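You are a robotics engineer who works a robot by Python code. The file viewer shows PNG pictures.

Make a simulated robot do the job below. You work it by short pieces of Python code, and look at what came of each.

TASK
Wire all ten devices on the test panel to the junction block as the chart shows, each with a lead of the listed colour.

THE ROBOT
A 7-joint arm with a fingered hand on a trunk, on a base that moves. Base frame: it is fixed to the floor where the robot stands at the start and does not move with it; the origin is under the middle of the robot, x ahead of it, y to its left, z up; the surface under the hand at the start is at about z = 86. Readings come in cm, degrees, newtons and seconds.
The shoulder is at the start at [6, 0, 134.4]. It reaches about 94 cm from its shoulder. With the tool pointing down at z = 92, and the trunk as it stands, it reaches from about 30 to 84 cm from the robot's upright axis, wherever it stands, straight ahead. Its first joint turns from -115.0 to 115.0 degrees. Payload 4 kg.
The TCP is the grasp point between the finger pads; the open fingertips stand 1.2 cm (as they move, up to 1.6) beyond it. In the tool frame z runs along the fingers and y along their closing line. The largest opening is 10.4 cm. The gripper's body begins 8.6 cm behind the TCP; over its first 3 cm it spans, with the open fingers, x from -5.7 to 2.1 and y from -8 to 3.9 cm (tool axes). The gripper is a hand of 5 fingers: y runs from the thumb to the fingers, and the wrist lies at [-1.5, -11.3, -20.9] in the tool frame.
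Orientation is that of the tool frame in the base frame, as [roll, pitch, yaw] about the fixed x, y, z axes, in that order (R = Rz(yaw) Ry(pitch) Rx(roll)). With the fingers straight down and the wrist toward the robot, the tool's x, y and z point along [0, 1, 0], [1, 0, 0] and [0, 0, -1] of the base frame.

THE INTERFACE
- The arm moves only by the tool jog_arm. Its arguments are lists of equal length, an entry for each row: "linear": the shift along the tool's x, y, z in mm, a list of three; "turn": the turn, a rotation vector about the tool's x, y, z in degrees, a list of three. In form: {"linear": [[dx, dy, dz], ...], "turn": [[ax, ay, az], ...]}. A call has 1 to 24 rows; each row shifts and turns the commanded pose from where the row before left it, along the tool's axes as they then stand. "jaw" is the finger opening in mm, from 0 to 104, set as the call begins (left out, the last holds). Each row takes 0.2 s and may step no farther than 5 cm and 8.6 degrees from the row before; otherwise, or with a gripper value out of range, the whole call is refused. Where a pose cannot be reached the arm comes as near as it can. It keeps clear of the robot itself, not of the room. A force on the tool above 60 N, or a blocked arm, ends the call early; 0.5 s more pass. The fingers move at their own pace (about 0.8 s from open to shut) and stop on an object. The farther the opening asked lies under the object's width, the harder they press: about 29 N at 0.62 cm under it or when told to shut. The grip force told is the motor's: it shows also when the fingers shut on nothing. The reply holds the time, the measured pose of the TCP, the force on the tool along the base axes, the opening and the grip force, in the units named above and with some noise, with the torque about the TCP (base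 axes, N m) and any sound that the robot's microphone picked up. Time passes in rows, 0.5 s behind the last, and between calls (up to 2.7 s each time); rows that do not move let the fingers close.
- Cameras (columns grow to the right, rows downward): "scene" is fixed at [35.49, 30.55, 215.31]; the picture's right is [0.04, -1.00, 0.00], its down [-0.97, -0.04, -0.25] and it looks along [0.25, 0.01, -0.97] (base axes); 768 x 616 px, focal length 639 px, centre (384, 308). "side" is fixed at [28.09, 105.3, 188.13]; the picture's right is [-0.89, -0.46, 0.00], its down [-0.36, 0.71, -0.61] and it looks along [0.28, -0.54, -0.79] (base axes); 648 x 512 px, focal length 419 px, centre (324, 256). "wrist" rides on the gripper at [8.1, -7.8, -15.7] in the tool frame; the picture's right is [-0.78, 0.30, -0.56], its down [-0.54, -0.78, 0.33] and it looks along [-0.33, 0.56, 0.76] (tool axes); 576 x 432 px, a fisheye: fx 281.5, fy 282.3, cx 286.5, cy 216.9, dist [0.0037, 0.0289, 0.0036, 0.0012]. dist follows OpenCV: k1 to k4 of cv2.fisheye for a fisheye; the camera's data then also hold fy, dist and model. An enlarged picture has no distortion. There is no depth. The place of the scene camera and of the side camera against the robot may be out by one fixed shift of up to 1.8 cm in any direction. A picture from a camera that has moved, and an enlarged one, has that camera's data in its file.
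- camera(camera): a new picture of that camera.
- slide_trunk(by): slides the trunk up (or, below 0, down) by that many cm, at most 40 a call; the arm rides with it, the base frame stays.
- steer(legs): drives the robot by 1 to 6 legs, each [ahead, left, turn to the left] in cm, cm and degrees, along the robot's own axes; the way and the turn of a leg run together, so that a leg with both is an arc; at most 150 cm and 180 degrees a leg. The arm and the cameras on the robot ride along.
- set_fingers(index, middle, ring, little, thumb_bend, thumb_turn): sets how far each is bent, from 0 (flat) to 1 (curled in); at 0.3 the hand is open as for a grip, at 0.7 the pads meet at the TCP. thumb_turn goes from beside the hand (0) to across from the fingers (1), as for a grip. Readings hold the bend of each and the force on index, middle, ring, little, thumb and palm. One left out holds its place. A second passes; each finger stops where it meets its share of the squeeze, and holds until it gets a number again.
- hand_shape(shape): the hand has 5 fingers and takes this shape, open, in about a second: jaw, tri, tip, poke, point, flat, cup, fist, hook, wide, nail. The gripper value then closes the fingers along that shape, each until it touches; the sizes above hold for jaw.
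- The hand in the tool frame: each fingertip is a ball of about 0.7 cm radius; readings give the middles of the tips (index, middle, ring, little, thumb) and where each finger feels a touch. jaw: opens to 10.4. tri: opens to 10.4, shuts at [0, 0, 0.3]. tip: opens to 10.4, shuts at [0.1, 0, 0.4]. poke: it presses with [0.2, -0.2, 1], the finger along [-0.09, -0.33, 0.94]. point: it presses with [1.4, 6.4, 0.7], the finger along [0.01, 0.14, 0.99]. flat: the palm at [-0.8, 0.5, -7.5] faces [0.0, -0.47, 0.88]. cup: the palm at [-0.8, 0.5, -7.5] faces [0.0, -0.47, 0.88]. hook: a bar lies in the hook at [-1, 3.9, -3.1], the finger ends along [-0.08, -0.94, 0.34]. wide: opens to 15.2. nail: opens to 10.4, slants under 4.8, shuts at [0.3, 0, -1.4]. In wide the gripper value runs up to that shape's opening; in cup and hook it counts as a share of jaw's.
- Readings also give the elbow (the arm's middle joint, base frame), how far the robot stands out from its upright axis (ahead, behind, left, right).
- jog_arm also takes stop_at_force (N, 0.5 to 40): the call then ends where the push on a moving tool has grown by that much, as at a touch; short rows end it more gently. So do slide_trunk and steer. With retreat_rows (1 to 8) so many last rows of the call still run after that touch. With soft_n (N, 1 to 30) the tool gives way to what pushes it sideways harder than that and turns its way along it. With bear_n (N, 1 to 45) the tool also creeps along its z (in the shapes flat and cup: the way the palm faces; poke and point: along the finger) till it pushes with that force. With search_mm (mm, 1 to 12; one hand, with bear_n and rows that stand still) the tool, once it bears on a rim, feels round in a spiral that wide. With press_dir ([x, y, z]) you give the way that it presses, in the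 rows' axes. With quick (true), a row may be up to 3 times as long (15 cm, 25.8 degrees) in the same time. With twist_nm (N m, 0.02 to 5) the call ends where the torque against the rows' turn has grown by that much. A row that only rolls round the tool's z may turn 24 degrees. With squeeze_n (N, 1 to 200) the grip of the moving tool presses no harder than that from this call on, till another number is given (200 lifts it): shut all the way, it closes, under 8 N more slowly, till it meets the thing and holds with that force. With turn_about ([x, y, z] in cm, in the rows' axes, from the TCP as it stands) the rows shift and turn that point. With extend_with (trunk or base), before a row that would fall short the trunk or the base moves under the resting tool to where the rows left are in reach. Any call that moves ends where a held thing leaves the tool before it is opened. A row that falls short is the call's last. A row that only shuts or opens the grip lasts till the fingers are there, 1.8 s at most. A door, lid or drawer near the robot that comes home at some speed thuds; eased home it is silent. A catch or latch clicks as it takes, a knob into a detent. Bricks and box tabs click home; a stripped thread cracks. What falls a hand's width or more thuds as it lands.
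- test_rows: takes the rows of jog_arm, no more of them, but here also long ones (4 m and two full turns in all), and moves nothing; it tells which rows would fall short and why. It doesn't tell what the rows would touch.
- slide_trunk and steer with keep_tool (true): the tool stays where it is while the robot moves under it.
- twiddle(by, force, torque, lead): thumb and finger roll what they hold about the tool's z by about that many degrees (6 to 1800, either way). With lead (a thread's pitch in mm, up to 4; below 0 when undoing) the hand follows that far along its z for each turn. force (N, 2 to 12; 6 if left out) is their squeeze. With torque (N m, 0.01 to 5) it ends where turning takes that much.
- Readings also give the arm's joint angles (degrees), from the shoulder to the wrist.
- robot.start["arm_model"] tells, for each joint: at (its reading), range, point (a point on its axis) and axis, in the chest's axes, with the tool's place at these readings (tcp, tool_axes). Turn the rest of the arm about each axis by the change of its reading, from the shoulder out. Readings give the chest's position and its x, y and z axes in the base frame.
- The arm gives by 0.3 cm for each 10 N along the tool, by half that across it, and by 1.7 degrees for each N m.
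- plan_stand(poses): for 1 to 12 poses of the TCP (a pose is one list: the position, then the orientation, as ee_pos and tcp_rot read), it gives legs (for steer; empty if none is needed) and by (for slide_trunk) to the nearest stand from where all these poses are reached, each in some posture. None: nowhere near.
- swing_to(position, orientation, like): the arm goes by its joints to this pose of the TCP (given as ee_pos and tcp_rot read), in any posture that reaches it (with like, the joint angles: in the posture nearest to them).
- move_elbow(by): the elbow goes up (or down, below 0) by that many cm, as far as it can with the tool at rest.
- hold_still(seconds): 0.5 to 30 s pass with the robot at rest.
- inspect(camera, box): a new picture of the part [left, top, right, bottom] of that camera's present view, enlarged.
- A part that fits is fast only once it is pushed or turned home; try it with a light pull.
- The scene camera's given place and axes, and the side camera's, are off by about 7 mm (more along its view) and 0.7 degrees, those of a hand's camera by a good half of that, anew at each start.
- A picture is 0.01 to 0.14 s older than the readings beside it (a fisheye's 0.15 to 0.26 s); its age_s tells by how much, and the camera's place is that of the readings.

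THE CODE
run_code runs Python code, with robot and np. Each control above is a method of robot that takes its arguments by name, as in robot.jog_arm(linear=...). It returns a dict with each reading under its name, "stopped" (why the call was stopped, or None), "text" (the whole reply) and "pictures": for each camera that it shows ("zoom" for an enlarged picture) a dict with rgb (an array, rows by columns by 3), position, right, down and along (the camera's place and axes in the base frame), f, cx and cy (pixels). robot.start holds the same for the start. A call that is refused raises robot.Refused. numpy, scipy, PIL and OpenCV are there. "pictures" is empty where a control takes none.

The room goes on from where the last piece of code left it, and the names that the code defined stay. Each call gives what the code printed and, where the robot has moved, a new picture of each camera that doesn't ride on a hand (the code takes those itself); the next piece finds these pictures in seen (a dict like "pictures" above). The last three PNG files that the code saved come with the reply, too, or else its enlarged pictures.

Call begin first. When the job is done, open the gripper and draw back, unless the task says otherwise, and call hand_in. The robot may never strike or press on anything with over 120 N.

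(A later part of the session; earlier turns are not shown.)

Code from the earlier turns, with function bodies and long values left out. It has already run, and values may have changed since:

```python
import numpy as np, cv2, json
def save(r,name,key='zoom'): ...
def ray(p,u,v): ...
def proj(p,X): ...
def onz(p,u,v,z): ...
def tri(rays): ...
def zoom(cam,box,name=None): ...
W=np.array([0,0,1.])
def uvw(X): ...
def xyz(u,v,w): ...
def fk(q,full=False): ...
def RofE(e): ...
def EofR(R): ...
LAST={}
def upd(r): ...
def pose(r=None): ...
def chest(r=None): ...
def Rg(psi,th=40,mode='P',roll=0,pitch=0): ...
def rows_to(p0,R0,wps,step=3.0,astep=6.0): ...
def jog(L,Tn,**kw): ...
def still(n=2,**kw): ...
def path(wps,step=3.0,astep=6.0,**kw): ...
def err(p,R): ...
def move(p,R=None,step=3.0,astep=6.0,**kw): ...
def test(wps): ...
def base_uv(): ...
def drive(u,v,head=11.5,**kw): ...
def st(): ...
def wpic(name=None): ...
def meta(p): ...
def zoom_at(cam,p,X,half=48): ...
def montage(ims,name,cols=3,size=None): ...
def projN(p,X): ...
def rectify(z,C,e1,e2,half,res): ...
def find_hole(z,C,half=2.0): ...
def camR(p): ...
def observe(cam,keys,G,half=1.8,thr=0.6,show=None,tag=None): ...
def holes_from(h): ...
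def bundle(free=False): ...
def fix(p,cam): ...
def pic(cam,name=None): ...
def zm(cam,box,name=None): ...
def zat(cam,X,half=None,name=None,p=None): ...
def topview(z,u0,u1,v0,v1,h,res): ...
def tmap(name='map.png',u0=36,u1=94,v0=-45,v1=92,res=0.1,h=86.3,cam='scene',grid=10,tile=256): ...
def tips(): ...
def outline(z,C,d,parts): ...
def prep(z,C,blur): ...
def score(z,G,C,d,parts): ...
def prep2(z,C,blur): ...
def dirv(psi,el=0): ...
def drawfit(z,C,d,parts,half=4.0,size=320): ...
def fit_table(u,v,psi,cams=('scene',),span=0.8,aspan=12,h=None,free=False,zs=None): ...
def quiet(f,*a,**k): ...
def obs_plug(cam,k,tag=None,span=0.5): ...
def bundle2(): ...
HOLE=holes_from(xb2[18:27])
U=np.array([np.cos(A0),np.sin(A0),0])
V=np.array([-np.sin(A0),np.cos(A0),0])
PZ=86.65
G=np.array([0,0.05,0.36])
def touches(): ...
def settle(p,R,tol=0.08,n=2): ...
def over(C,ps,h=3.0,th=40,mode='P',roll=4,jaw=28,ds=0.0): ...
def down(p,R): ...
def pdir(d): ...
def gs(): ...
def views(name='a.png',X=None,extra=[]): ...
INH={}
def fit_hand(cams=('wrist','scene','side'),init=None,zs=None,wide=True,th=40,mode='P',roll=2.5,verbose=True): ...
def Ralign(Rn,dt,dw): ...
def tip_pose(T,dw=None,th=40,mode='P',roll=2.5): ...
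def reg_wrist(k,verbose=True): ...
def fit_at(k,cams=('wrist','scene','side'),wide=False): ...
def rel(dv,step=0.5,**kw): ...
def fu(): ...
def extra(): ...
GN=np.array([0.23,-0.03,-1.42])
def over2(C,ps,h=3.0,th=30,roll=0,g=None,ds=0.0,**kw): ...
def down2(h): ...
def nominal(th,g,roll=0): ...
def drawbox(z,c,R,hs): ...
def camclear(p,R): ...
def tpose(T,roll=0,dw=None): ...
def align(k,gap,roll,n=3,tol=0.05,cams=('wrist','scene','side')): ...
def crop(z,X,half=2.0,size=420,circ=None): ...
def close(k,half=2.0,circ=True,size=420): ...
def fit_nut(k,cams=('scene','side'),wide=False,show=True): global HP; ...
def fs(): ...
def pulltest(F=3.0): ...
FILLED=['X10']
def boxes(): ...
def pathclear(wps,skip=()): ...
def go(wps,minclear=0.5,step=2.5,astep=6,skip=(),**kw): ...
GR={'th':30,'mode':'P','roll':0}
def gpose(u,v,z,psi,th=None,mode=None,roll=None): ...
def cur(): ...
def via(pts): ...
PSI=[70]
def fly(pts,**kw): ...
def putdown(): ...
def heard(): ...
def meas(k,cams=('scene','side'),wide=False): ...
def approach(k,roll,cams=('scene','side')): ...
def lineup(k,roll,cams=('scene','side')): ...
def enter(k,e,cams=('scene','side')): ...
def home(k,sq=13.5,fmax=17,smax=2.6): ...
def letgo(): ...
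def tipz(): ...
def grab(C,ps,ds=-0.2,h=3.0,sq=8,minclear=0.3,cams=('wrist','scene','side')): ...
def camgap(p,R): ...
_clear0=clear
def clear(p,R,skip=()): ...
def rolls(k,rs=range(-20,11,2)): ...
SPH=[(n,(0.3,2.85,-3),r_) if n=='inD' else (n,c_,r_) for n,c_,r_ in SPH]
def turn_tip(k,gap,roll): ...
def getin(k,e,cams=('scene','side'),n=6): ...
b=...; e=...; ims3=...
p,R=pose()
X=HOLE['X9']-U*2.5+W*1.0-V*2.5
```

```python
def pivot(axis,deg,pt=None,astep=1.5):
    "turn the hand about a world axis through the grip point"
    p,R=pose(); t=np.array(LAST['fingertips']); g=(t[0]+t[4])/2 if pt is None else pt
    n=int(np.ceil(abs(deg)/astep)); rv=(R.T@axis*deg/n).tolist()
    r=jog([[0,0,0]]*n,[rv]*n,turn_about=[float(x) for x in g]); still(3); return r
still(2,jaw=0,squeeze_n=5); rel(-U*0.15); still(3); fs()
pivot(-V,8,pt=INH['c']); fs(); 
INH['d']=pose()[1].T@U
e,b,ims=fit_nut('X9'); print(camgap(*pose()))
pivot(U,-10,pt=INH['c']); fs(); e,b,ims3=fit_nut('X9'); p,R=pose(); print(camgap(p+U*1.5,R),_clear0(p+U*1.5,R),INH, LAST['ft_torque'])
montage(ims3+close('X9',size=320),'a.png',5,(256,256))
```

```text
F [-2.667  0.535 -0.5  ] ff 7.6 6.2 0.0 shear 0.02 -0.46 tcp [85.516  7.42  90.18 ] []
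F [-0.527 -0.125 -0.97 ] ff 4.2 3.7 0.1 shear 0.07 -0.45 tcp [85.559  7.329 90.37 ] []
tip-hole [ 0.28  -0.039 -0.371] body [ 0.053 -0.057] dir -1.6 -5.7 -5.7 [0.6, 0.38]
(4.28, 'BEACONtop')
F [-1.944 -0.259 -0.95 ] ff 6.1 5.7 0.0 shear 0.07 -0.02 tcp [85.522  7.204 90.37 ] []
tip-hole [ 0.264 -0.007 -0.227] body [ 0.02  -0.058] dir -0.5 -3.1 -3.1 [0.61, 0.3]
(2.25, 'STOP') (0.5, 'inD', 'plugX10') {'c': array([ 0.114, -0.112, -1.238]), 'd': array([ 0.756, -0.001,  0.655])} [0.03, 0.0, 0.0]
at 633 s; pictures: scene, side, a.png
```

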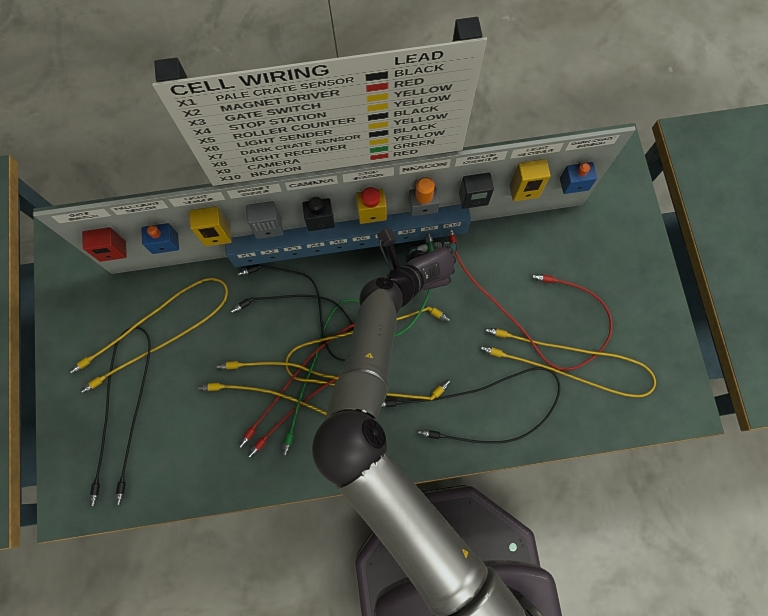

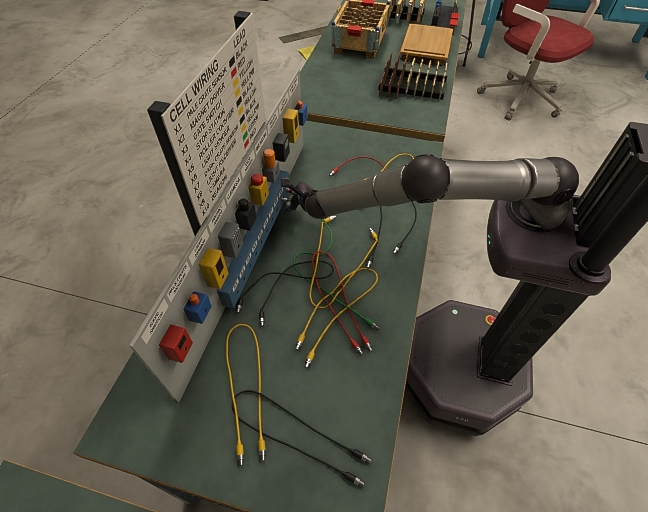

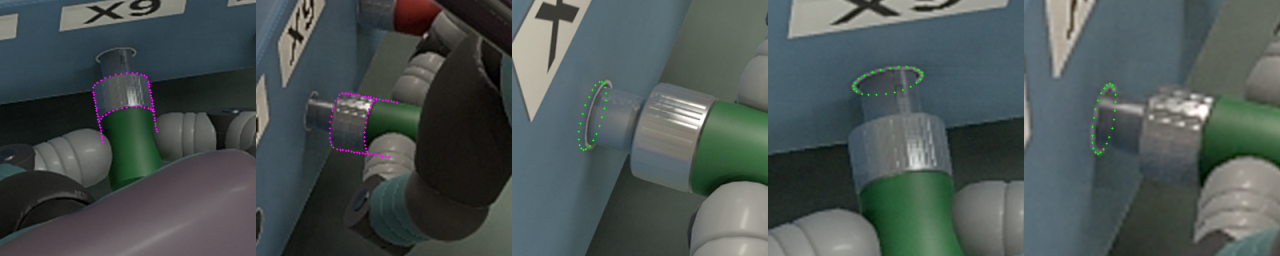

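```python
rel(W*0.05)
snap=home('X9'); print(snap)
montage(close('X9',size=320,circ=False),'a.png',3)
```

```text
['heard: snap'] at 1.35
  push -2.8/-2.0/-1.0 -4.2/-1.5/-0.5 -4.6/-2.8/-0.9 -5.8/-2.7/-1.0 -7.1/-1.3/-1.3 -9.8/-2.0/-0.5 -11.9/-2.4/-0.9 -12.8/-2.0/-1.2 -9.6/-1.2/-0.1
F [-9.59 -1.17 -0.09] ff 15.6 14.8 0.1 shear 0.29 -0.03 tcp [86.465  7.12  90.37 ] []
True
at 647 s; pictures: scene, side, a.png
```

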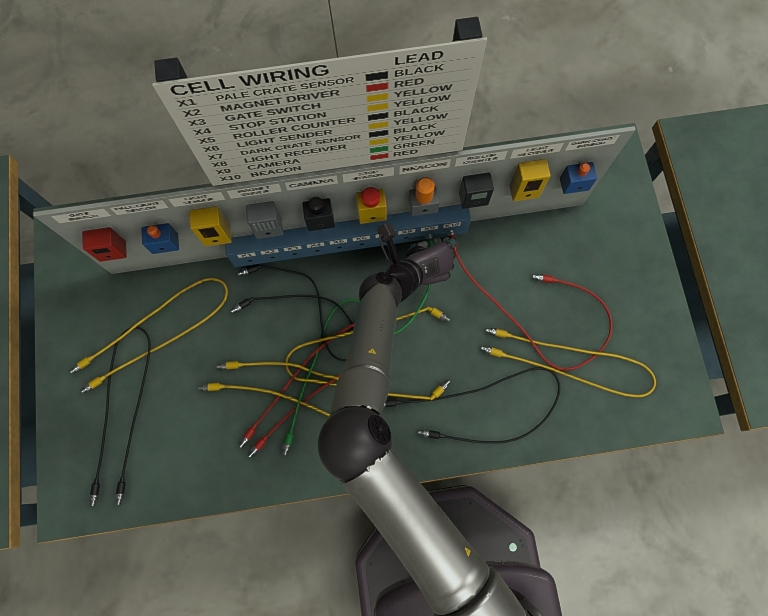

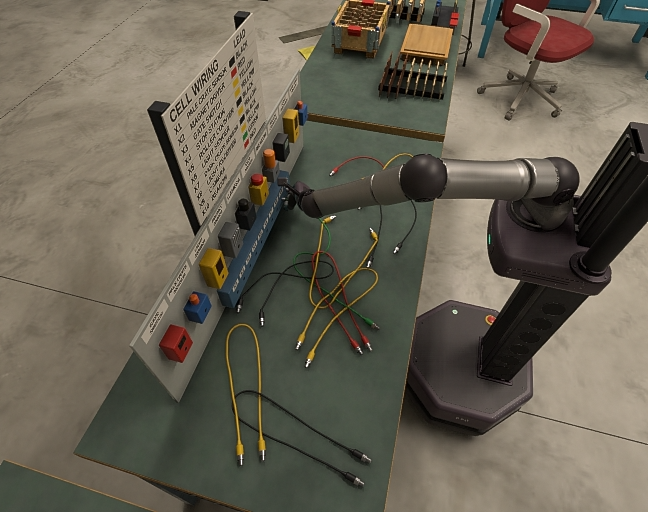

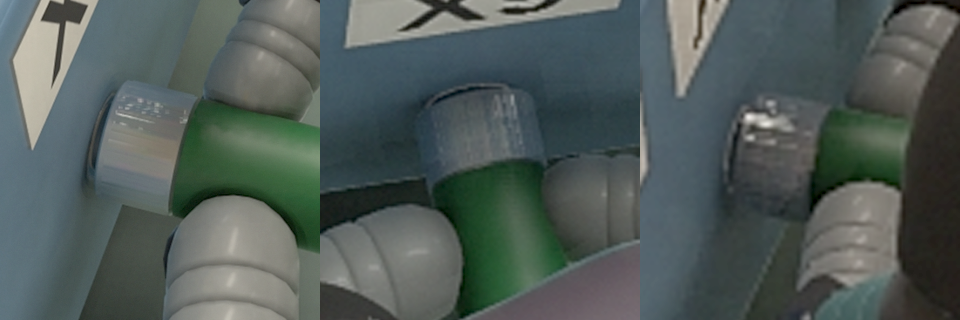

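```python
def letgo(k):
    for i in range(2):
        if fu()[0]<-12: break
        rel(U*0.15,step=0.05); still(3)
    print('  last push %.1f'%fu()[0])
    rel(-U*0.55,step=0.15); still(3); f,x=pulltest(2.5); print('  pull %.1f'%f,x)
    still(3,jaw=0,squeeze_n=2); rel(-U*0.7,step=0.15); still(2); print('  slid',fu().round(1),LAST['finger forces'])
    still(3,jaw=22); print('  open',LAST['finger forces'])
    rel(W*1.6-U*0.7,step=0.4,stop_at_force=5); rel(W*2.5-U*7,step=1.5); still(1,jaw=27,squeeze_n=8)
    if k not in FILLED: FILLED.append(k)
    PSI[0]=0
def seat(k,cams=('scene','side')):
    "depth of the plug in socket k"
    C0=HOLE[k]-U*2.1; zs=[zat(c,C0) for c in cams]; Gs=[prep2(z,C0,0.04) for z in zs]; P=['relief','body','nut']
    ss=np.arange(-0.9,0.35,0.02); sc_=[np.mean([score(z,Gg,C0+U*s,U,P) for z,Gg in zip(zs,Gs)]) for s in ss]; i=int(np.argmax(sc_))
    print('  seat',k,'gap %.2f'%-ss[i],'score %.2f'%sc_[i]); return [drawfit(z,C0+U*ss[i],U,P,half=3.2) for z in zs]
letgo('X9')
GR.update(mode='P',th=32)
fly([(66,2,100,30),(50,-16,102,70)]); st()
ims=seat('X9')+seat('X10'); montage(ims,'a.png',4,(240,240))
m=tmap('b.png',v0=-42,v1=62,u0=40,res=0.08)
```

```text
last push -11.9
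  pull 3.6 []
  slid [ 3.5 -0.7 -0.1] [4.1, 0.0, 0.0, 0.0, 3.3, 0.0]
  open [1.0, 0.0, 0.1, 0.0, 0.1, 0.2]
tcp [ 50.353 -15.424 100.65 ] rot [-179.5, -31.8, 81.7] q [7.9, 67.8, -70.1, 112.8, -69.7, -96.8, 90.8] F [-0.5, 0.7, 0.4] w 2.53 base (array([10.127, 10.425]), 11.5) elb [ 48.089   5.741 132.92 ]
  seat X9 gap 0.04 score 0.23
  seat X10 gap 0.10 score 0.42
at 668 s; pictures: scene, side, a.png, b.png
```

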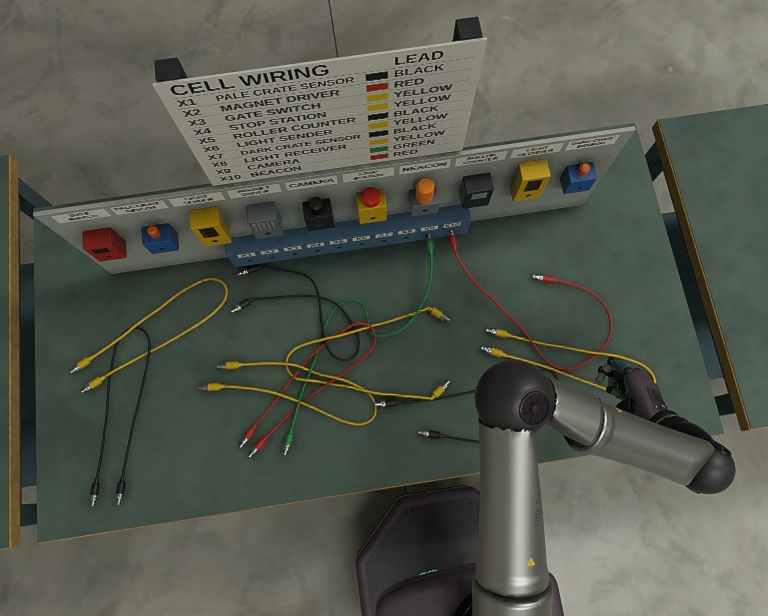

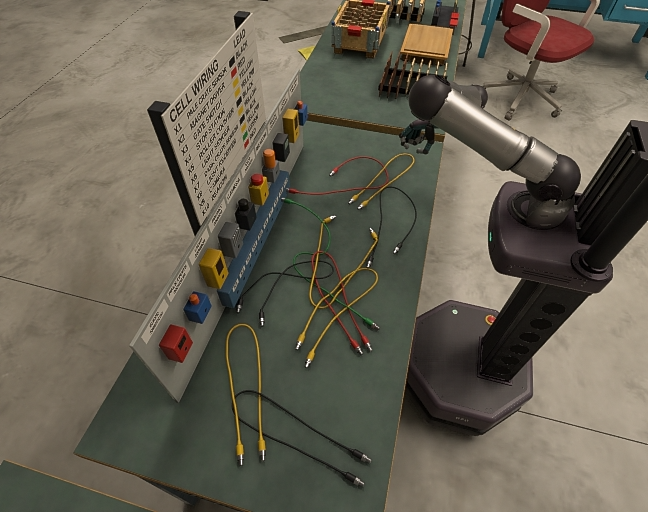

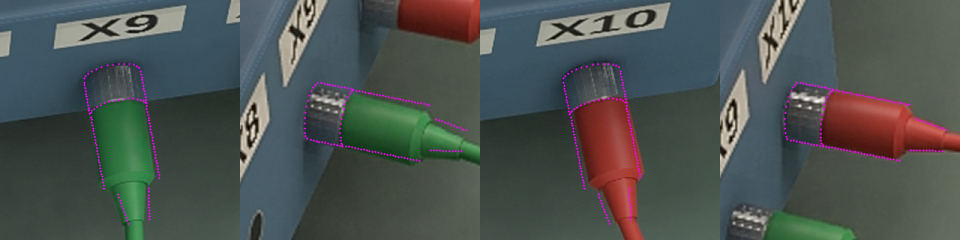

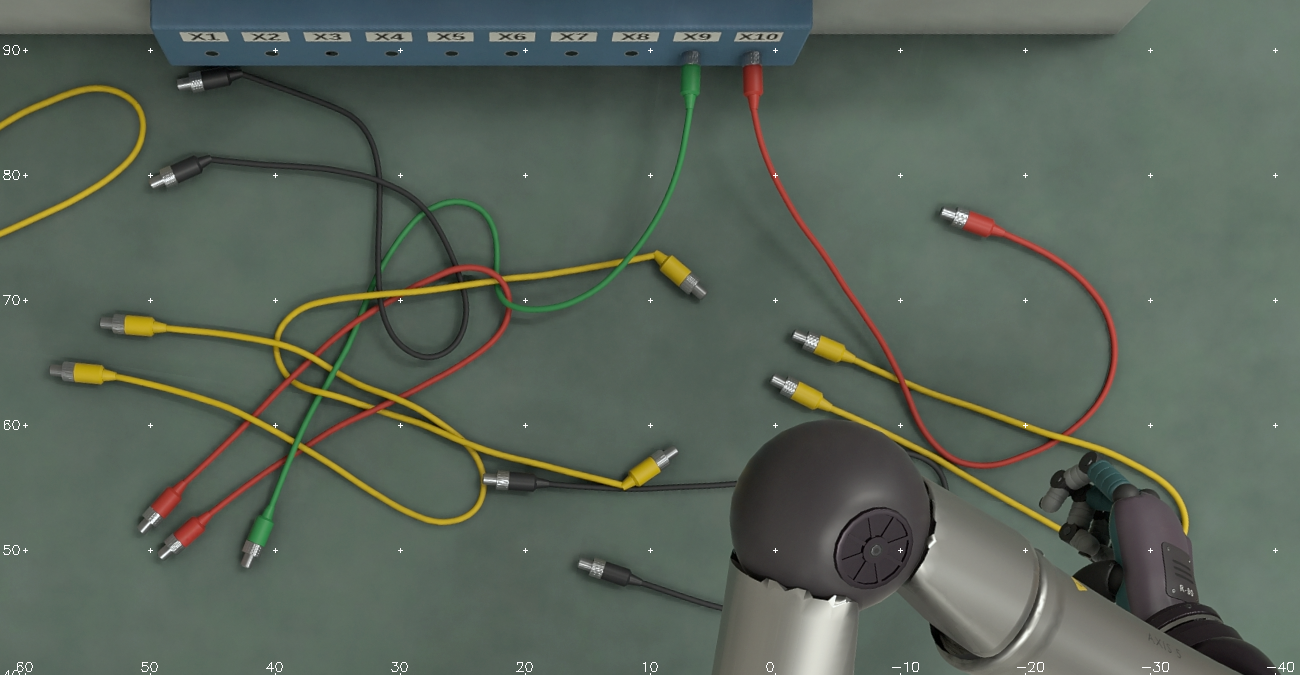

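```python
r=upd(robot.move_elbow(by=25)); st()
m=tmap('a.png',v0=4,v1=60,u0=46,u1=91,res=0.045,tile=128,h=86.5)
```

```text
tcp [ 50.34  -15.442 100.6  ] rot [-179.6, -32.0, 81.7] q [46.3, 37.7, -16.0, 112.7, -98.2, -55.2, 86.8] F [0.2, -0.1, -0.5] w 2.53 base (array([10.127, 10.425]), 11.5) elb [ 30.951  -5.441 147.33 ]
at 670 s; pictures: scene, side, a.png
```

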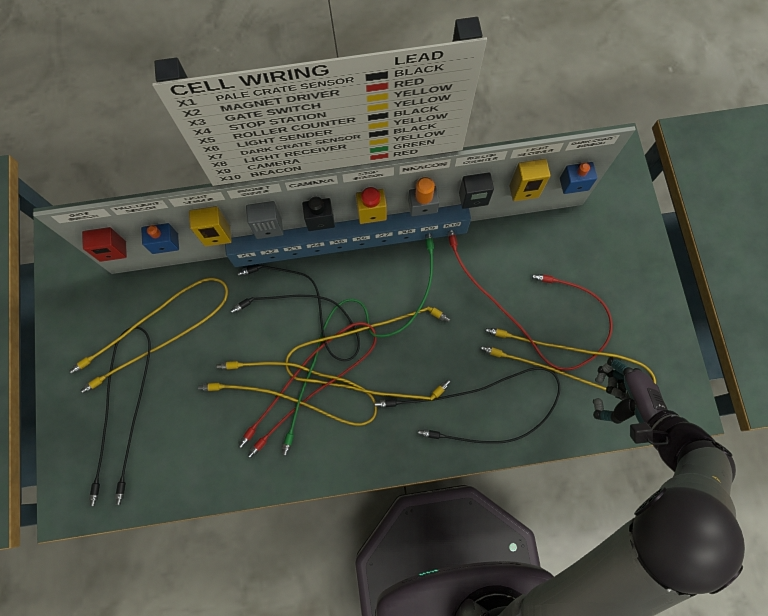

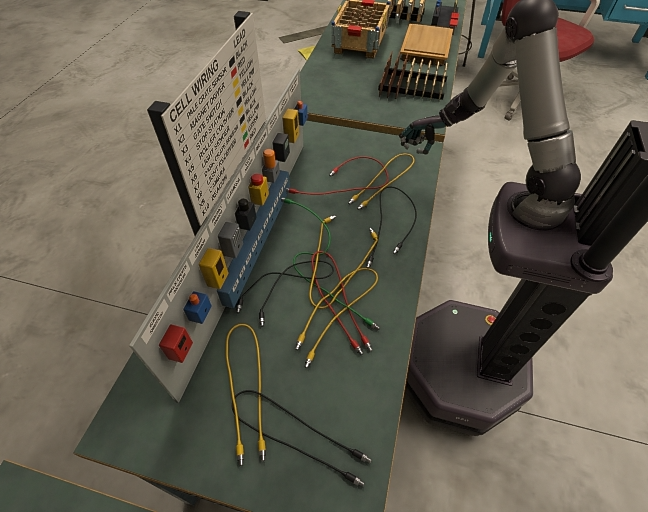

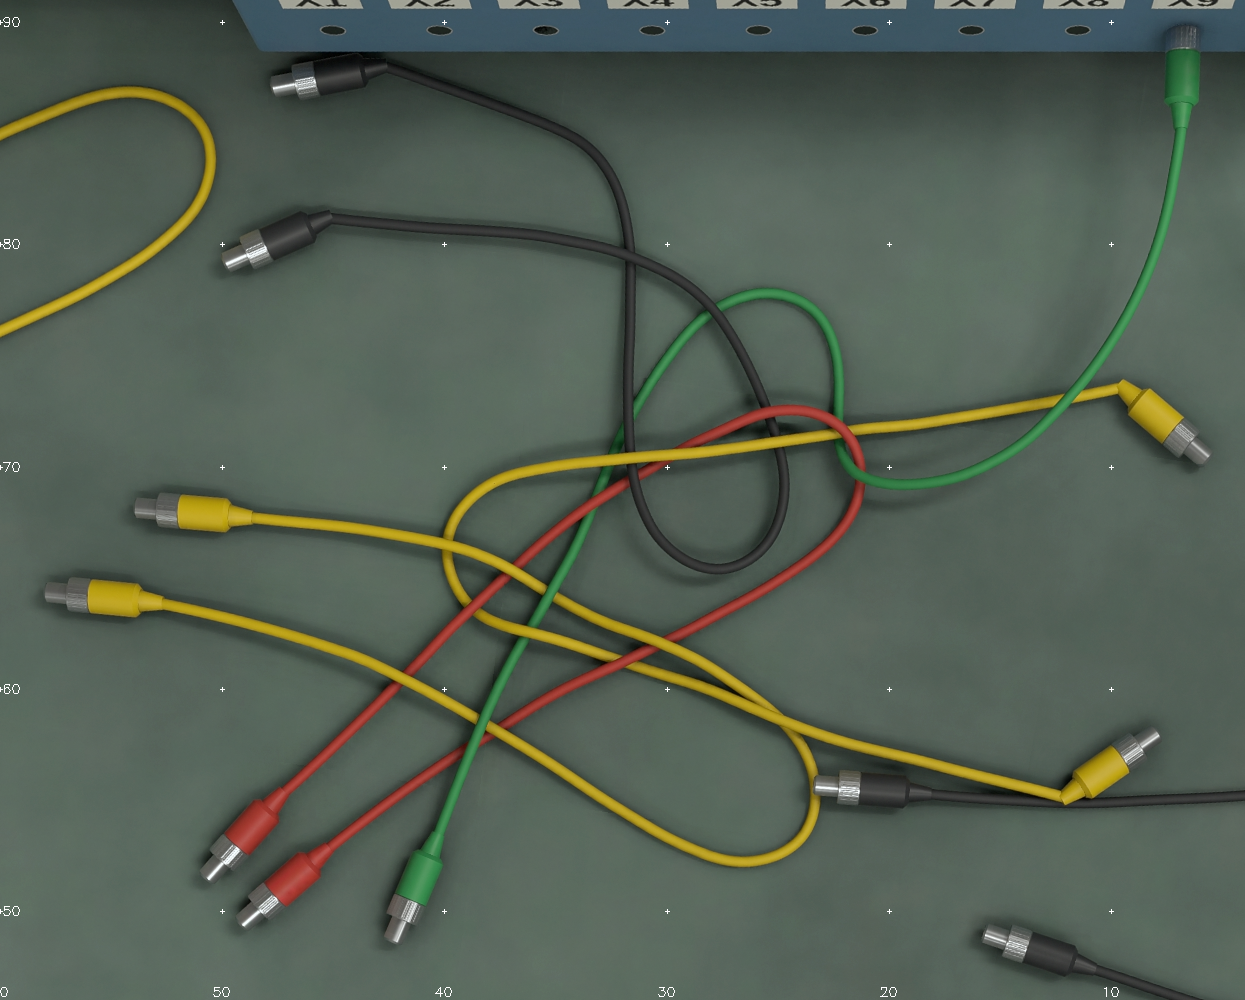

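```python
def locate(u,v,psi,cams=('side','scene'),span=0.64,aspan=8,minsc=0.33,free=False):
    (C,ps,el,ims),s=quiet(fit_table,u,v,psi,cams,span=span,aspan=aspan,h=PZ,free=free); print(s.strip())
    if float(s.split('score')[1])<minsc: montage(ims,'a.png',2); raise RuntimeError('poor fit')
    return C,ps,ims
def toN(u,v,z,psi,th=38):
    GR.update(mode='N',th=th); go([gpose(u,v,z,psi)]); PSI[0]=psi
def toP(u,v,z,psi,th=32):
    GR.update(mode='P',th=th); go([gpose(u,v,z,psi)]); PSI[0]=psi
def grabN(C,ps,**kw): return grab(C,ps,cams=('wrist','scene'),**kw)
C,ps,ims=locate(56.3,10.4,-55)
C1,ps1,ims1=locate(72.4,8.0,-135)
toN(56,5,98,-60)
c=uvw(C); fly([(c[0],c[1],93,ps)]); still(3,jaw=20); st()
p,R=pose(); print([ (n,uvw(p+R@np.array(c_)).round(1)) for n,c_,r_ in SPH[:2]])
```

```text
plug [56.212 10.59  86.65 ] psi -52.6 el 0.0 score 0.54
plug [72.326  8.103 86.65 ] psi -130.8 el 0.0 score 0.57
tcp [56.889  9.742 91.94 ] rot [-179.8, 38.2, 139.6] q [-21.6, 46.7, -16.9, 135.1, 1.1, -50.3, -36.9] F [0.0, -0.3, 0.4] w 2.0 base (array([10.127, 10.425]), 11.5) elb [ 39.899  19.295 143.52 ]
[('thT', array([54.8,  9.5, 93. ])), ('thD', array([52.7,  8.1, 93.1]))]
at 677 s; pictures: scene, side, 1335_zoom.png, 1336_zoom.png, 1337_zoom.png
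```

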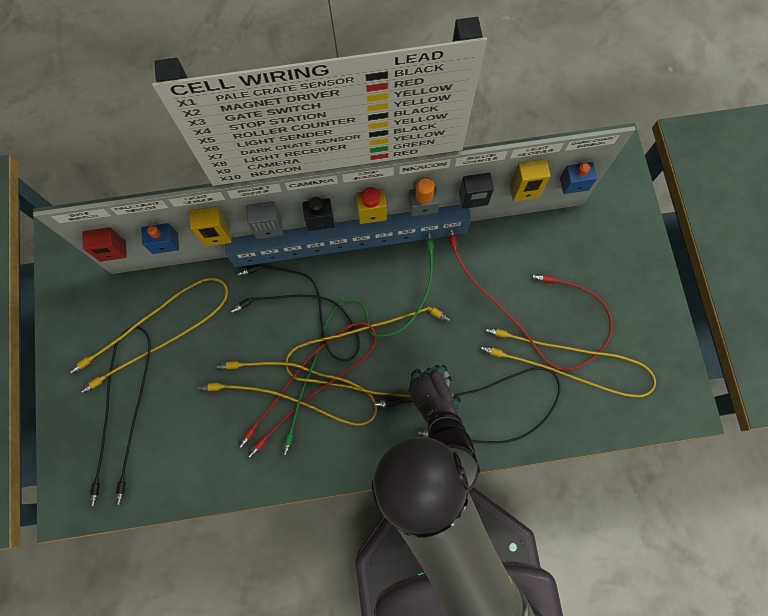

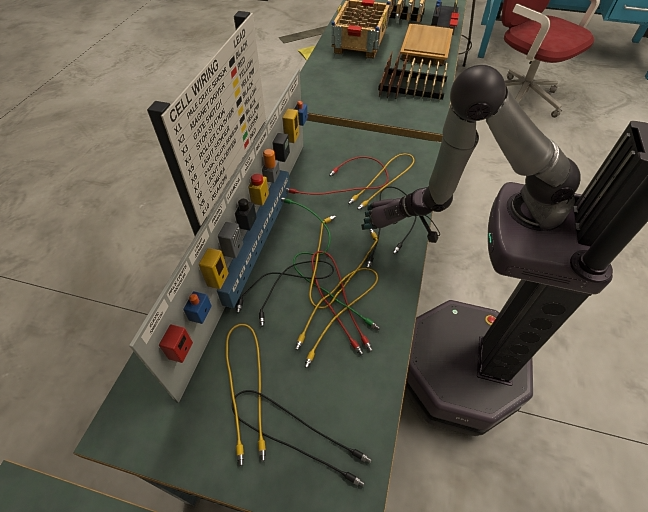

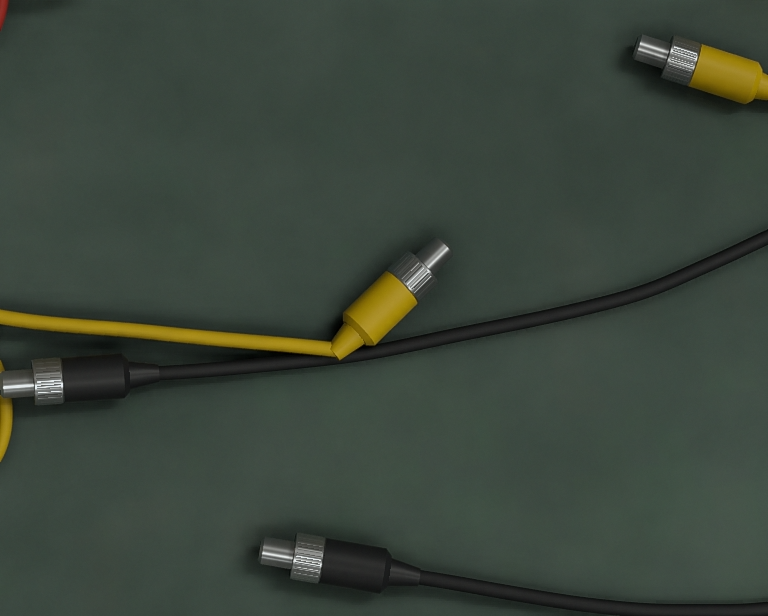

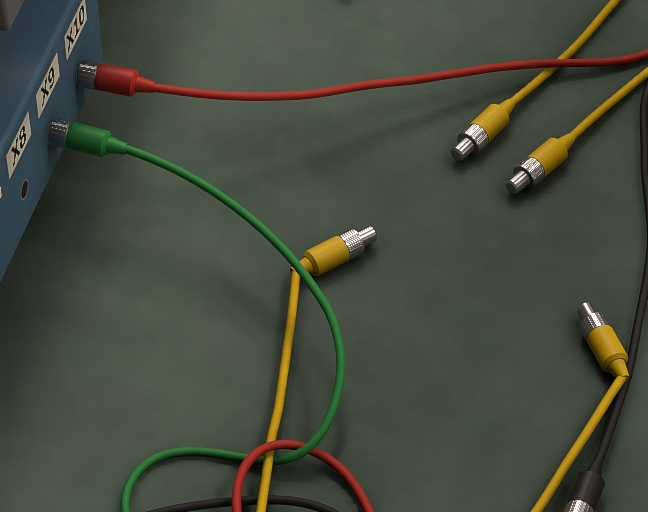

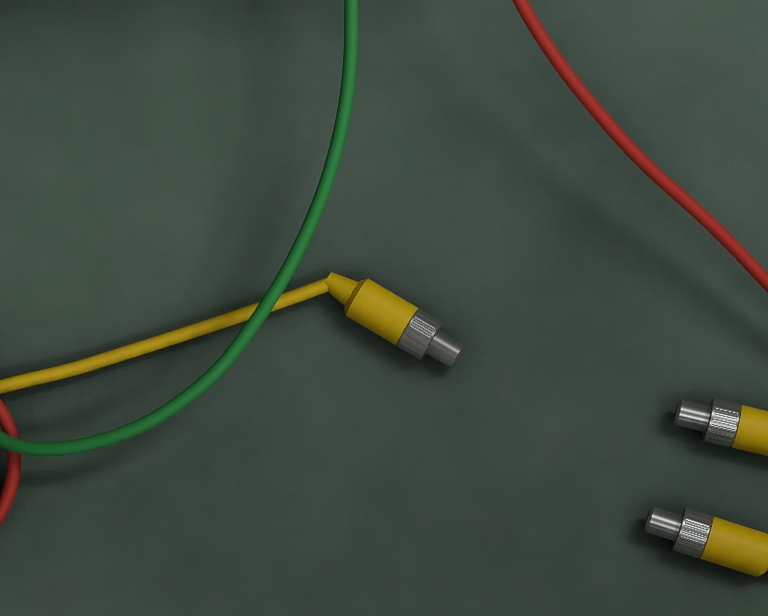

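```python
fly([(58,10,99,-55)])
drive(10,25)
toP(60,12,100,60); fly([(58,11,97,0),(c[0],c[1],94,ps)]); still(3,jaw=19); st()
ims=grab(C,ps,ds=1.3)
fly([(62.5,10,90,-68)],step=1); putdown()
fly([(62,14,99,-30),(60,16,100,60)]); st()
montage(ims,'a.png',3,(240,240))
```

```text
tcp [56.415 10.065 92.67 ] rot [179.7, -31.8, -40.5] q [-1.3, 51.4, 2.0, 103.8, 125.4, -60.7, 19.4] F [-0.5, 0.3, -1.3] w 1.88 base (array([ 9.796, 24.59 ]), 11.5) elb [ 43.028  25.15  141.81 ]
pressed z 87.32 87.4 [0.0, 2.1, 0.0, 0.0, 0.1, 0.1] 4 off [-0.09  0.12]
['touch: [-, [-1.45, 0.48, -2.54], -, -, -]']
Traceback (most recent call last):
  File "code72", line 5, in <module>
    ims=grab(C,ps,ds=1.3)
  File "code54", line 13, in grab
    if tipz()>87.02: print(touches()); raise RuntimeError('too high')
                                       ^^^^^^^^^^^^^^^^^^^^^^^^^^^^^^
RuntimeError: too high
at 698 s; pictures: scene, side
```

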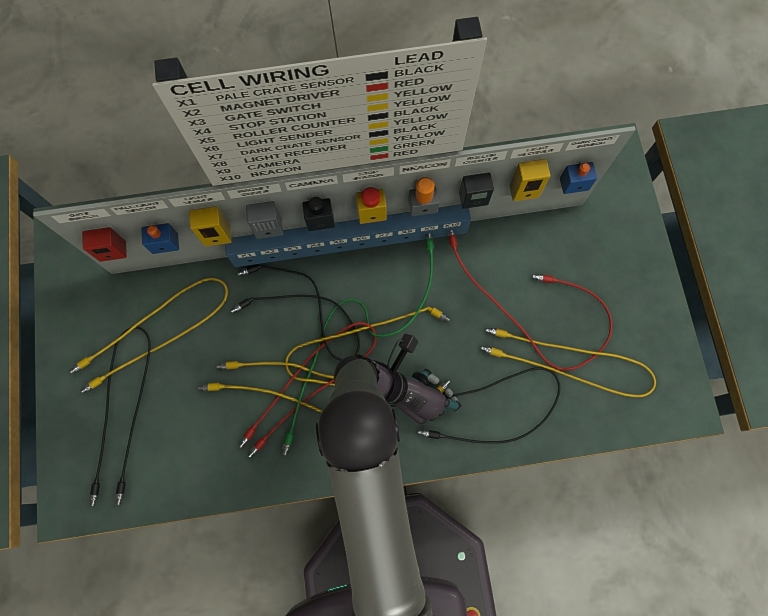

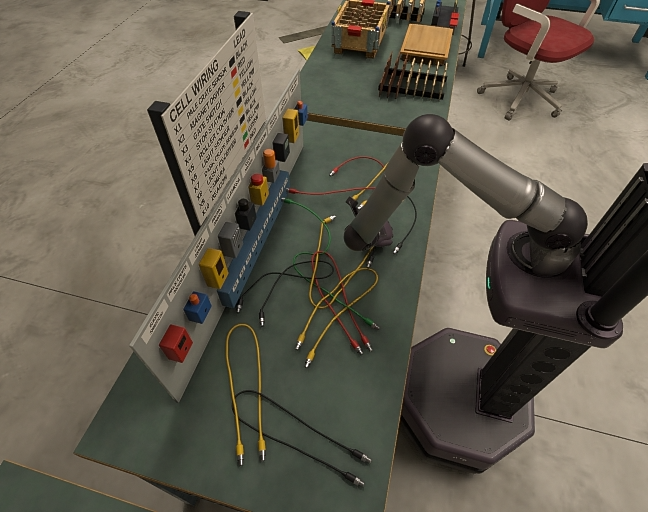

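```python
rel(W*3,step=1); GR.update(th=12)
ims=grab(C,ps,ds=1.3,cams=('wrist','scene'))
fly([(62.5,10,90,-68)],step=1); putdown()
fly([(62,14,99,-30),(58,20,100,60)]); st()
montage(ims,'a.png',3,(240,240))
```

```text
pressed z 86.88 87.07 [0.1, 0.0, 0.0, 0.0, 0.0, 0.1] 4 off [-0.06  0.  ]
closed z 86.93 87.09 gap 2.37 [7.1, 0.1, 0.1, 0.1, 8.2, 0.1]
lifted gap 2.37 [7.2, 0.0, 0.0, 0.0, 6.8, 0.1] [-0.132 -0.044  0.06 ]
plug axis above tips 0.11 psi -55.8 el -2.6 [0.35, 0.1]
STOPPED: stopped in row 8: the force on the tool changed by as much as was aske
put at (array([62.497, 10.031, 87.007]), np.float64(-67.53662510803004))
tcp [58.129 20.117 98.5  ] rot [-179.9, -11.9, 71.7] q [26.8, 28.2, 21.1, 129.9, 37.1, -19.5, -17.3] F [0.0, -0.1, -0.3] w 2.83 base (array([ 9.796, 24.59 ]), 11.5) elb [ 30.383  17.006 150.48 ]
at 726 s; pictures: scene, side, a.png
```

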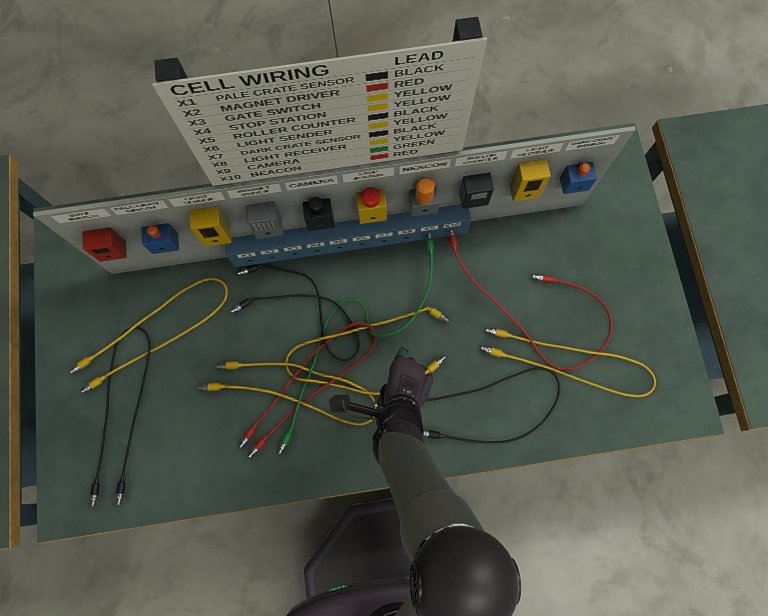

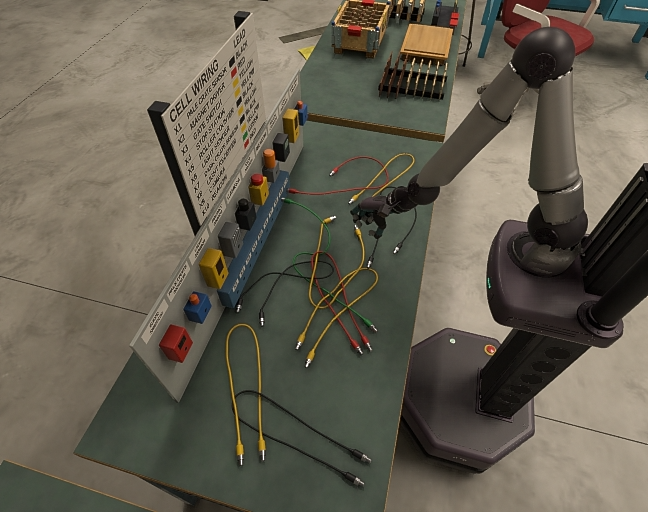

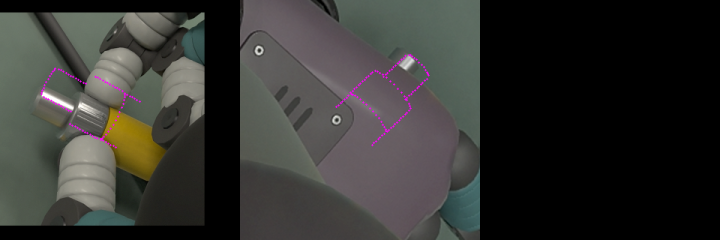

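```python
C1,ps1,ims1=locate(72.4,8.0,-131)
toN(64,12,100,-100,th=25)
c=uvw(C1); fly([(c[0],c[1],96,ps1)]); st()
ims=grabN(C1,ps1,ds=0.3)
fly([(72,9,95,-110),(76,16,96,-55),(80,21,93,-15),(80.5,22.5,89.5,-5)],step=1,astep=4); fs(); putdown()
fly([(70,16,99,-40),(54,0,102,-60)]); st()
m=tmap('b.png',v0=-42,v1=62,u0=40,res=0.08)
```

```text
plug [72.276  8.269 86.65 ] psi -133.2 el 0.0 score 0.56
tcp [71.719  7.677 94.56 ] rot [-179.9, 25.3, 59.0] q [-4.1, 55.4, -12.1, 81.9, 127.1, -39.8, -106.5] F [-0.3, 0.2, 0.2] w 2.83 base (array([ 9.796, 24.59 ]), 11.5) elb [ 44.769  26.841 139.38 ]
pressed z 86.82 86.93 [4.0, 0.0, 0.1, 0.1, 0.2, 0.1] 1 off [0.12 0.14]
closed z 86.84 86.93 gap 2.59 [7.6, 0.1, 0.0, 0.1, 4.1, 0.0]
lifted gap 2.61 [4.0, 0.0, 0.0, 0.0, 4.0, 0.0] [-0.077 -0.372 -0.35 ]
plug axis above tips -0.30 psi -127.9 el 0.7 [0.51, 0.16]
F [-0.02  -0.098  0.1  ] ff 3.9 4.2 0.0 shear 0.15 -0.25 tcp [81.135 22.244 88.44 ] []
STOPPED: stopped in row 7: the force on the tool changed by as much as was aske
put at (array([80.396, 22.195, 86.944]), np.float64(-5.14116067959941))
tcp [ 54.251  -0.771 100.63 ] rot [179.7, 24.7, 131.6] q [-8.4, 54.7, -68.3, 120.1, 111.5, 71.9, -156.9] F [0.0, 0.5, -0.1] w 2.76 base (array([ 9.796, 24.59 ]), 11.5) elb [ 44.327  28.843 139.42 ]
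at 756 s; pictures: scene, side, b.png
```

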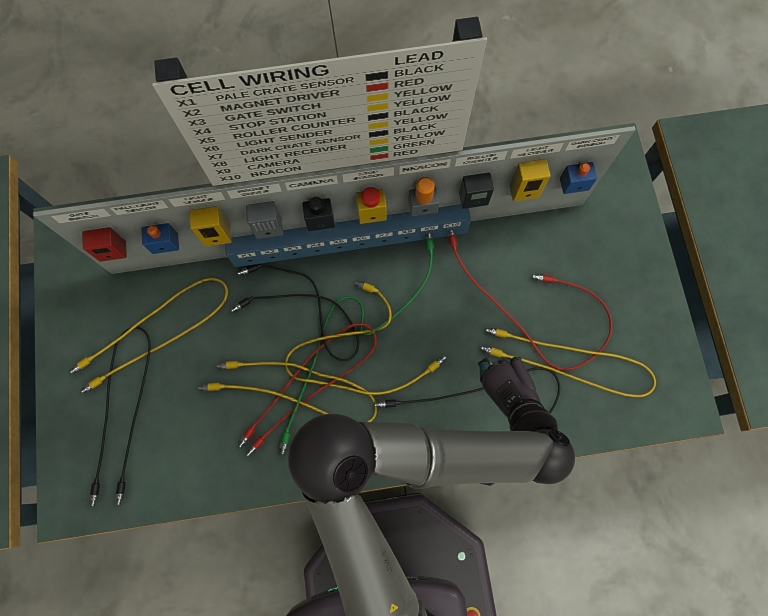

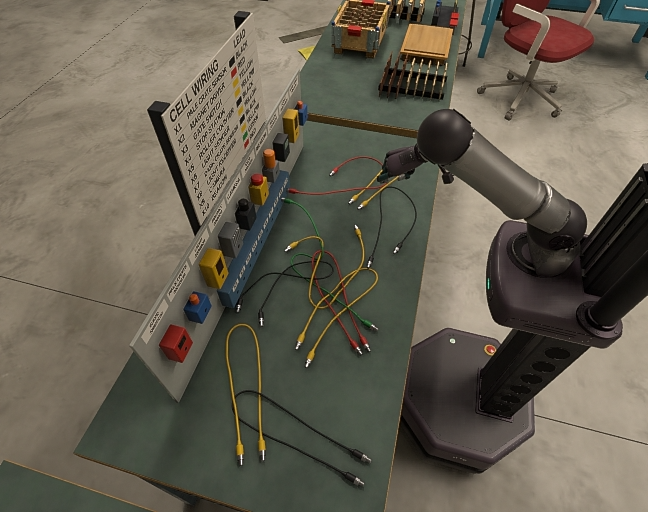

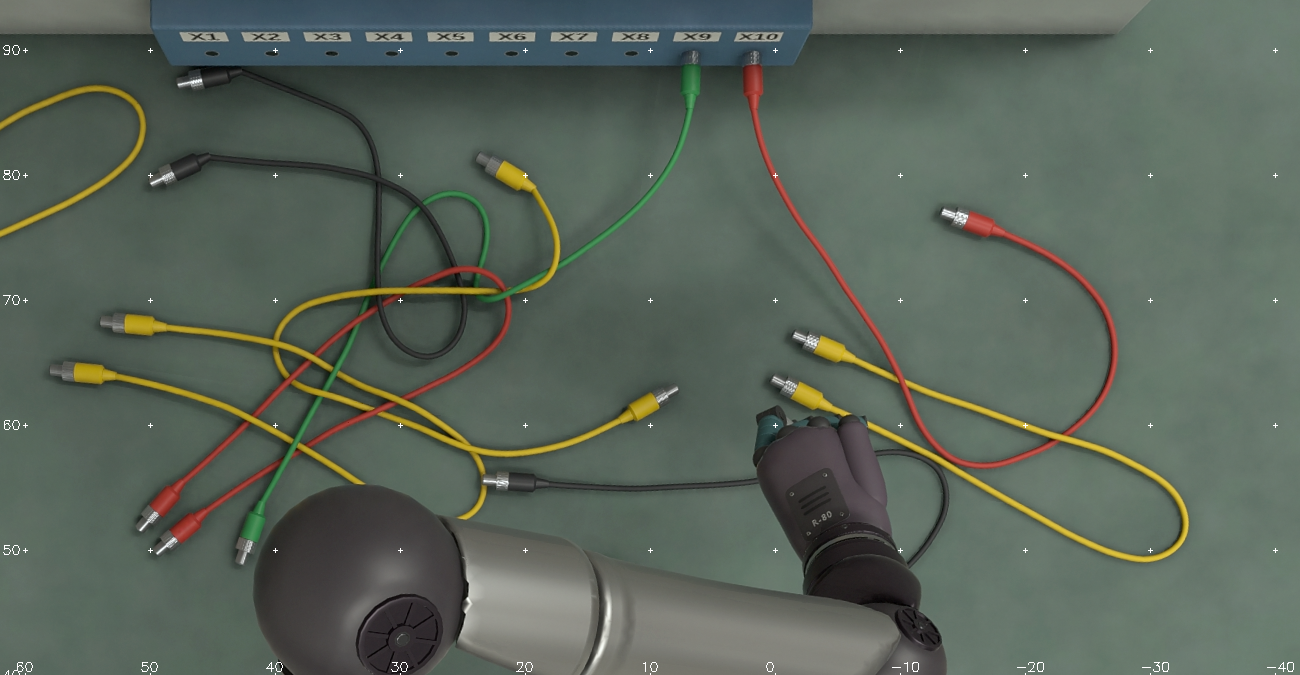

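```python
LIKE=[20,45,15,115,0,-40,0]
def reset(u,v,z,psi,th=32,like=None):
    GR.update(mode='P',th=th); p,R=gpose(u,v,z,psi)
    r=upd(robot.swing_to(position=p.tolist(),orientation=EofR(R).tolist(),like=like or LIKE)); PSI[0]=psi; st()
rel(W*8,step=2); drive(10,5)
reset(55,-12,108,70,th=15)
C,ps,ims=locate(66.2,-4.3,67)
GN0=GN.copy()
def shape(s):
    global GN
    upd(robot.hand_shape(shape=s)); GN=GN0.copy() if s=='nail' else G.copy(); still(3,jaw=27 if s=='nail' else 25)
shape('tip'); GR.update(roll=2.5)
c=uvw(C); fly([(c[0],c[1],95,ps)])
ims=grab(C,ps,ds=0.3,sq=6)
fly([(70.5,3,89.5,55)],step=1); putdown(); GR.update(roll=0)
fly([(58,-12,102,70)]); shape('nail')
m=tmap('b.png',v0=-42,v1=30,u0=40,res=0.1)
```

```text
tcp [ 55.101 -11.949 106.48 ] rot [-179.8, -15.0, 81.7] q [75.2, 21.4, 43.7, 123.2, 43.8, 11.7, -54.0] F [-0.2, 0.4, -0.3] w 2.76 base (array([10.197,  5.365]), 11.4) elb [ 19.594  -7.051 151.79 ]
plug [65.985 -4.283 86.65 ] psi 67.6 el 0.0 score 0.62
pressed z 86.83 87.02 [1.5, 0.1, 0.1, 0.0, 0.0, 0.1] 0 off [0.13 0.15]
closed z 86.8 87.01 gap 2.43 [6.6, 0.0, 0.0, 0.0, 4.8, 0.0]
lifted gap 2.60 [2.3, 0.0, 0.0, 0.0, 2.2, 0.0] [-0.163  0.197 -0.2  ]
plug axis above tips -0.18 psi 63.8 el -5.9 [0.45, 0.52, 0.26]
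STOPPED: stopped in row 8: the force on the tool changed by as much as was aske
put at (array([70.566,  2.988, 86.87 ]), np.float64(55.055938834514876))
at 791 s; pictures: scene, side, b.png
```

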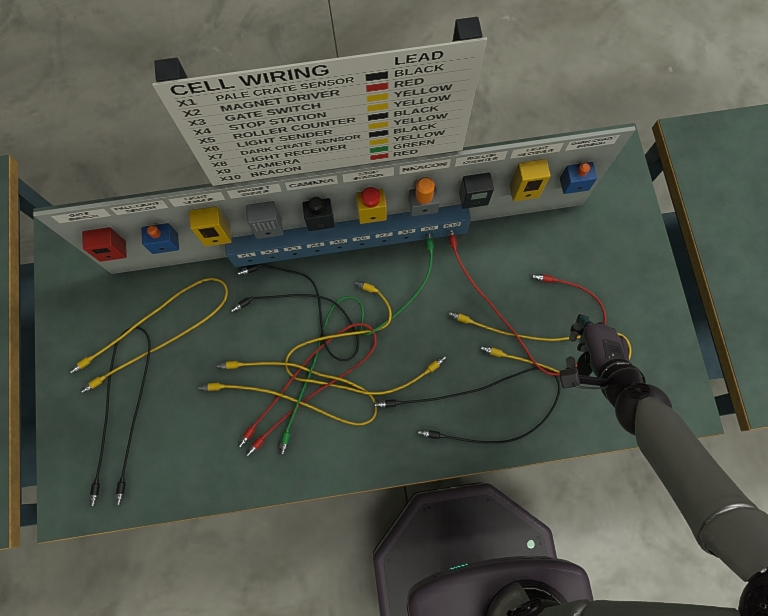

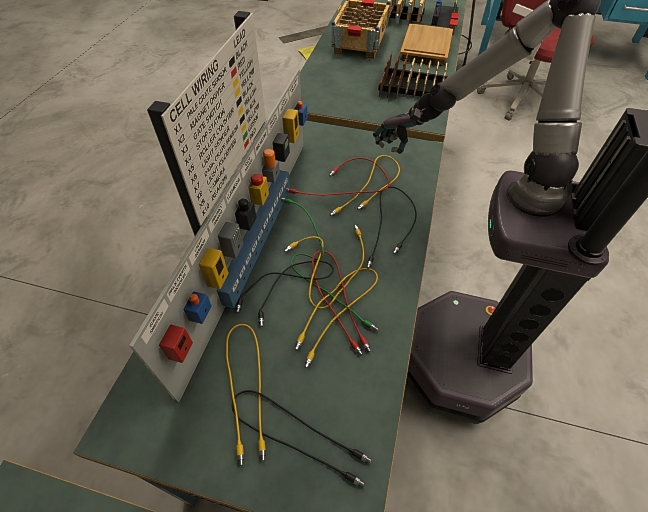

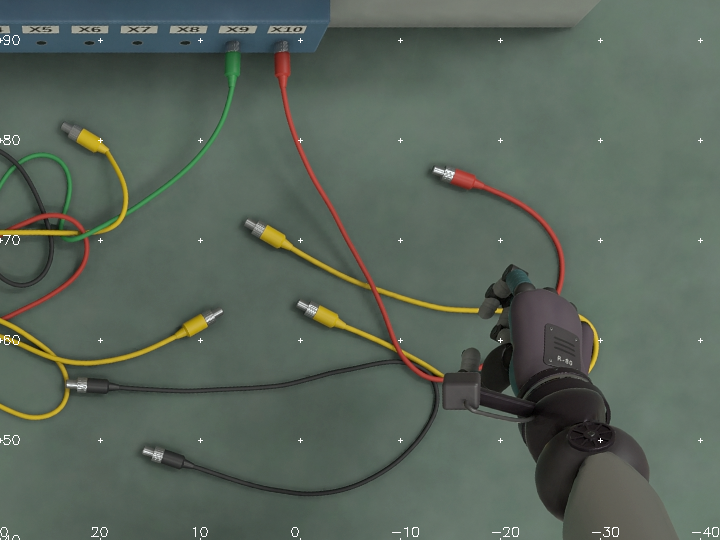

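```python
def grabP(C,ps,ds=-0.2,h=3.0,tilt=6,minclear=0.3):
    GR.update(mode='P',th=31,roll=0)
    c=uvw(C+dirv(ps)*ds); ps+=360*round((PSI[0]-ps)/360)
    cl=clear(*gpose(c[0],c[1],86.8,ps))
    if cl[0]<minclear: raise RuntimeError(f'grasp too close {cl}')
    fly([(c[0],c[1],87+h,ps)],minclear=minclear,step=1.5)
    r=rel(-W*(tipz()-87.3),step=0.6,stop_at_force=5)
    for i in range(5):
        r=still(4,bear_n=3,press_dir=pdir(-W))
        if tipz()<86.93 and (r['finger forces'][0]>0.6 or r['finger forces'][4]>0.6): break
    t=tips(); print('pressed z',t[0][2].round(2),t[4][2].round(2),r['finger forces'],i,'off',(cur()[0]-c)[:2].round(2))
    if tipz()>87.02: print(touches()); raise RuntimeError('too high')
    r=still(6,bear_n=3,press_dir=pdir(-W),jaw=0,squeeze_n=6); t=tips(); print('closed z',t[0][2].round(2),t[4][2].round(2),'gap %.2f'%np.linalg.norm(t[0]-t[4]),r['finger forces'])
    if tilt:
        pivot(-np.cross(W,dirv(ps)),tilt); print('tilted',LAST['finger forces'],fu().round(1)); GR['th']+=tilt
    still(2,jaw=0,squeeze_n=12)
    r=rel(W*1.8,step=0.6); still(2); t=tips(); print('lifted gap %.2f'%np.linalg.norm(t[0]-t[4]),LAST['finger forces'],fu().round(1))
    Rn=Rg(0,GR['th'],'P',0); INH['c']=GN+Rn.T@(U*-ds-W*0.1); INH['d']=Rn.T@U
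    if LAST['finger forces'][0]<1.5 or LAST['finger forces'][4]<1.5: raise RuntimeError('not held')
    ims,s=quiet(fit_hand,('wrist','scene','side'),init=(INH['c'],INH['d']),wide=True); p,R=pose(); m=(t[0]+t[4])/2
    print('plug axis above tips %.2f'%(uvw(p+R@INH['c'])[2]-m[2]),s.strip().split('tip')[1][24:],'theta %.1f'%np.degrees(np.arctan2(INH['d'][2],INH['d'][0])))
    return ims
C,ps,ims=locate(70.4,2.9,56)
GR.update(th=31); c=uvw(C); fly([(c[0],c[1],96,ps)])
ims=grabP(C,ps)
fly([(75,8,94,30),(79,12,94,5)],step=1); fs(); st()
ims+=fit_hand(init=(INH['c'],INH['d'])); print(rolls('X8',range(-14,3,2)))
montage(ims,'a.png',6,(213,213))
```

```text
plug [70.22   2.768 86.65 ] psi 60.0 el 0.0 score 0.65
pressed z 86.66 86.82 [0.5, 0.1, 0.0, 0.0, 1.3, 0.0] 1 off [0.02 0.01]
closed z 86.69 86.86 gap 2.50 [10.2, 0.1, 0.0, 0.0, 7.7, 0.1]
tilted [6.5, 0.1, 0.8, 6.1, 6.6, 0.1] [-0.5 -1.5  7.3]
lifted gap 2.55 [8.2, 0.1, 0.0, 0.0, 8.0, 0.0] [ 0.2 -0.  -0.3]
plug axis above tips -0.21 psi 63.7 el 9.5 [0.44, 0.48, 0.66] theta 27.7
F [0.412 0.016 0.6  ] ff 7.8 7.8 0.0 shear 0.36 -0.12 tcp [79.757 12.286 92.65 ] []
tcp [79.757 12.286 92.65 ] rot [179.9, -37.1, 16.8] q [19.1, 88.9, 69.7, 82.1, 46.6, -90.4, -11.9] F [0.4, 0.1, 0.6] w 0.72 base (array([10.197,  5.365]), 11.4) elb [ 49.467  -6.435 120.22 ]
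in hand c [ 0.136 -0.229 -1.339] d [ 0.848 -0.082  0.523] tip [82.161 12.988 94.098] psi 9.7 el 5.4 [0.46, 0.49, 0.42]
[(-14, 0.56, 0.3), (-12, 0.77, 0.3), (-10, 0.48, 0.3), (-8, -0.06, 0.3), (-6, -0.17, 0.3), (-4, -0.17, 0.3), (-2, -0.17, 0.3), (0, -0.17, 0.3), (2, -0.17, 0.2)]
at 809 s; pictures: scene, side, a.png
```

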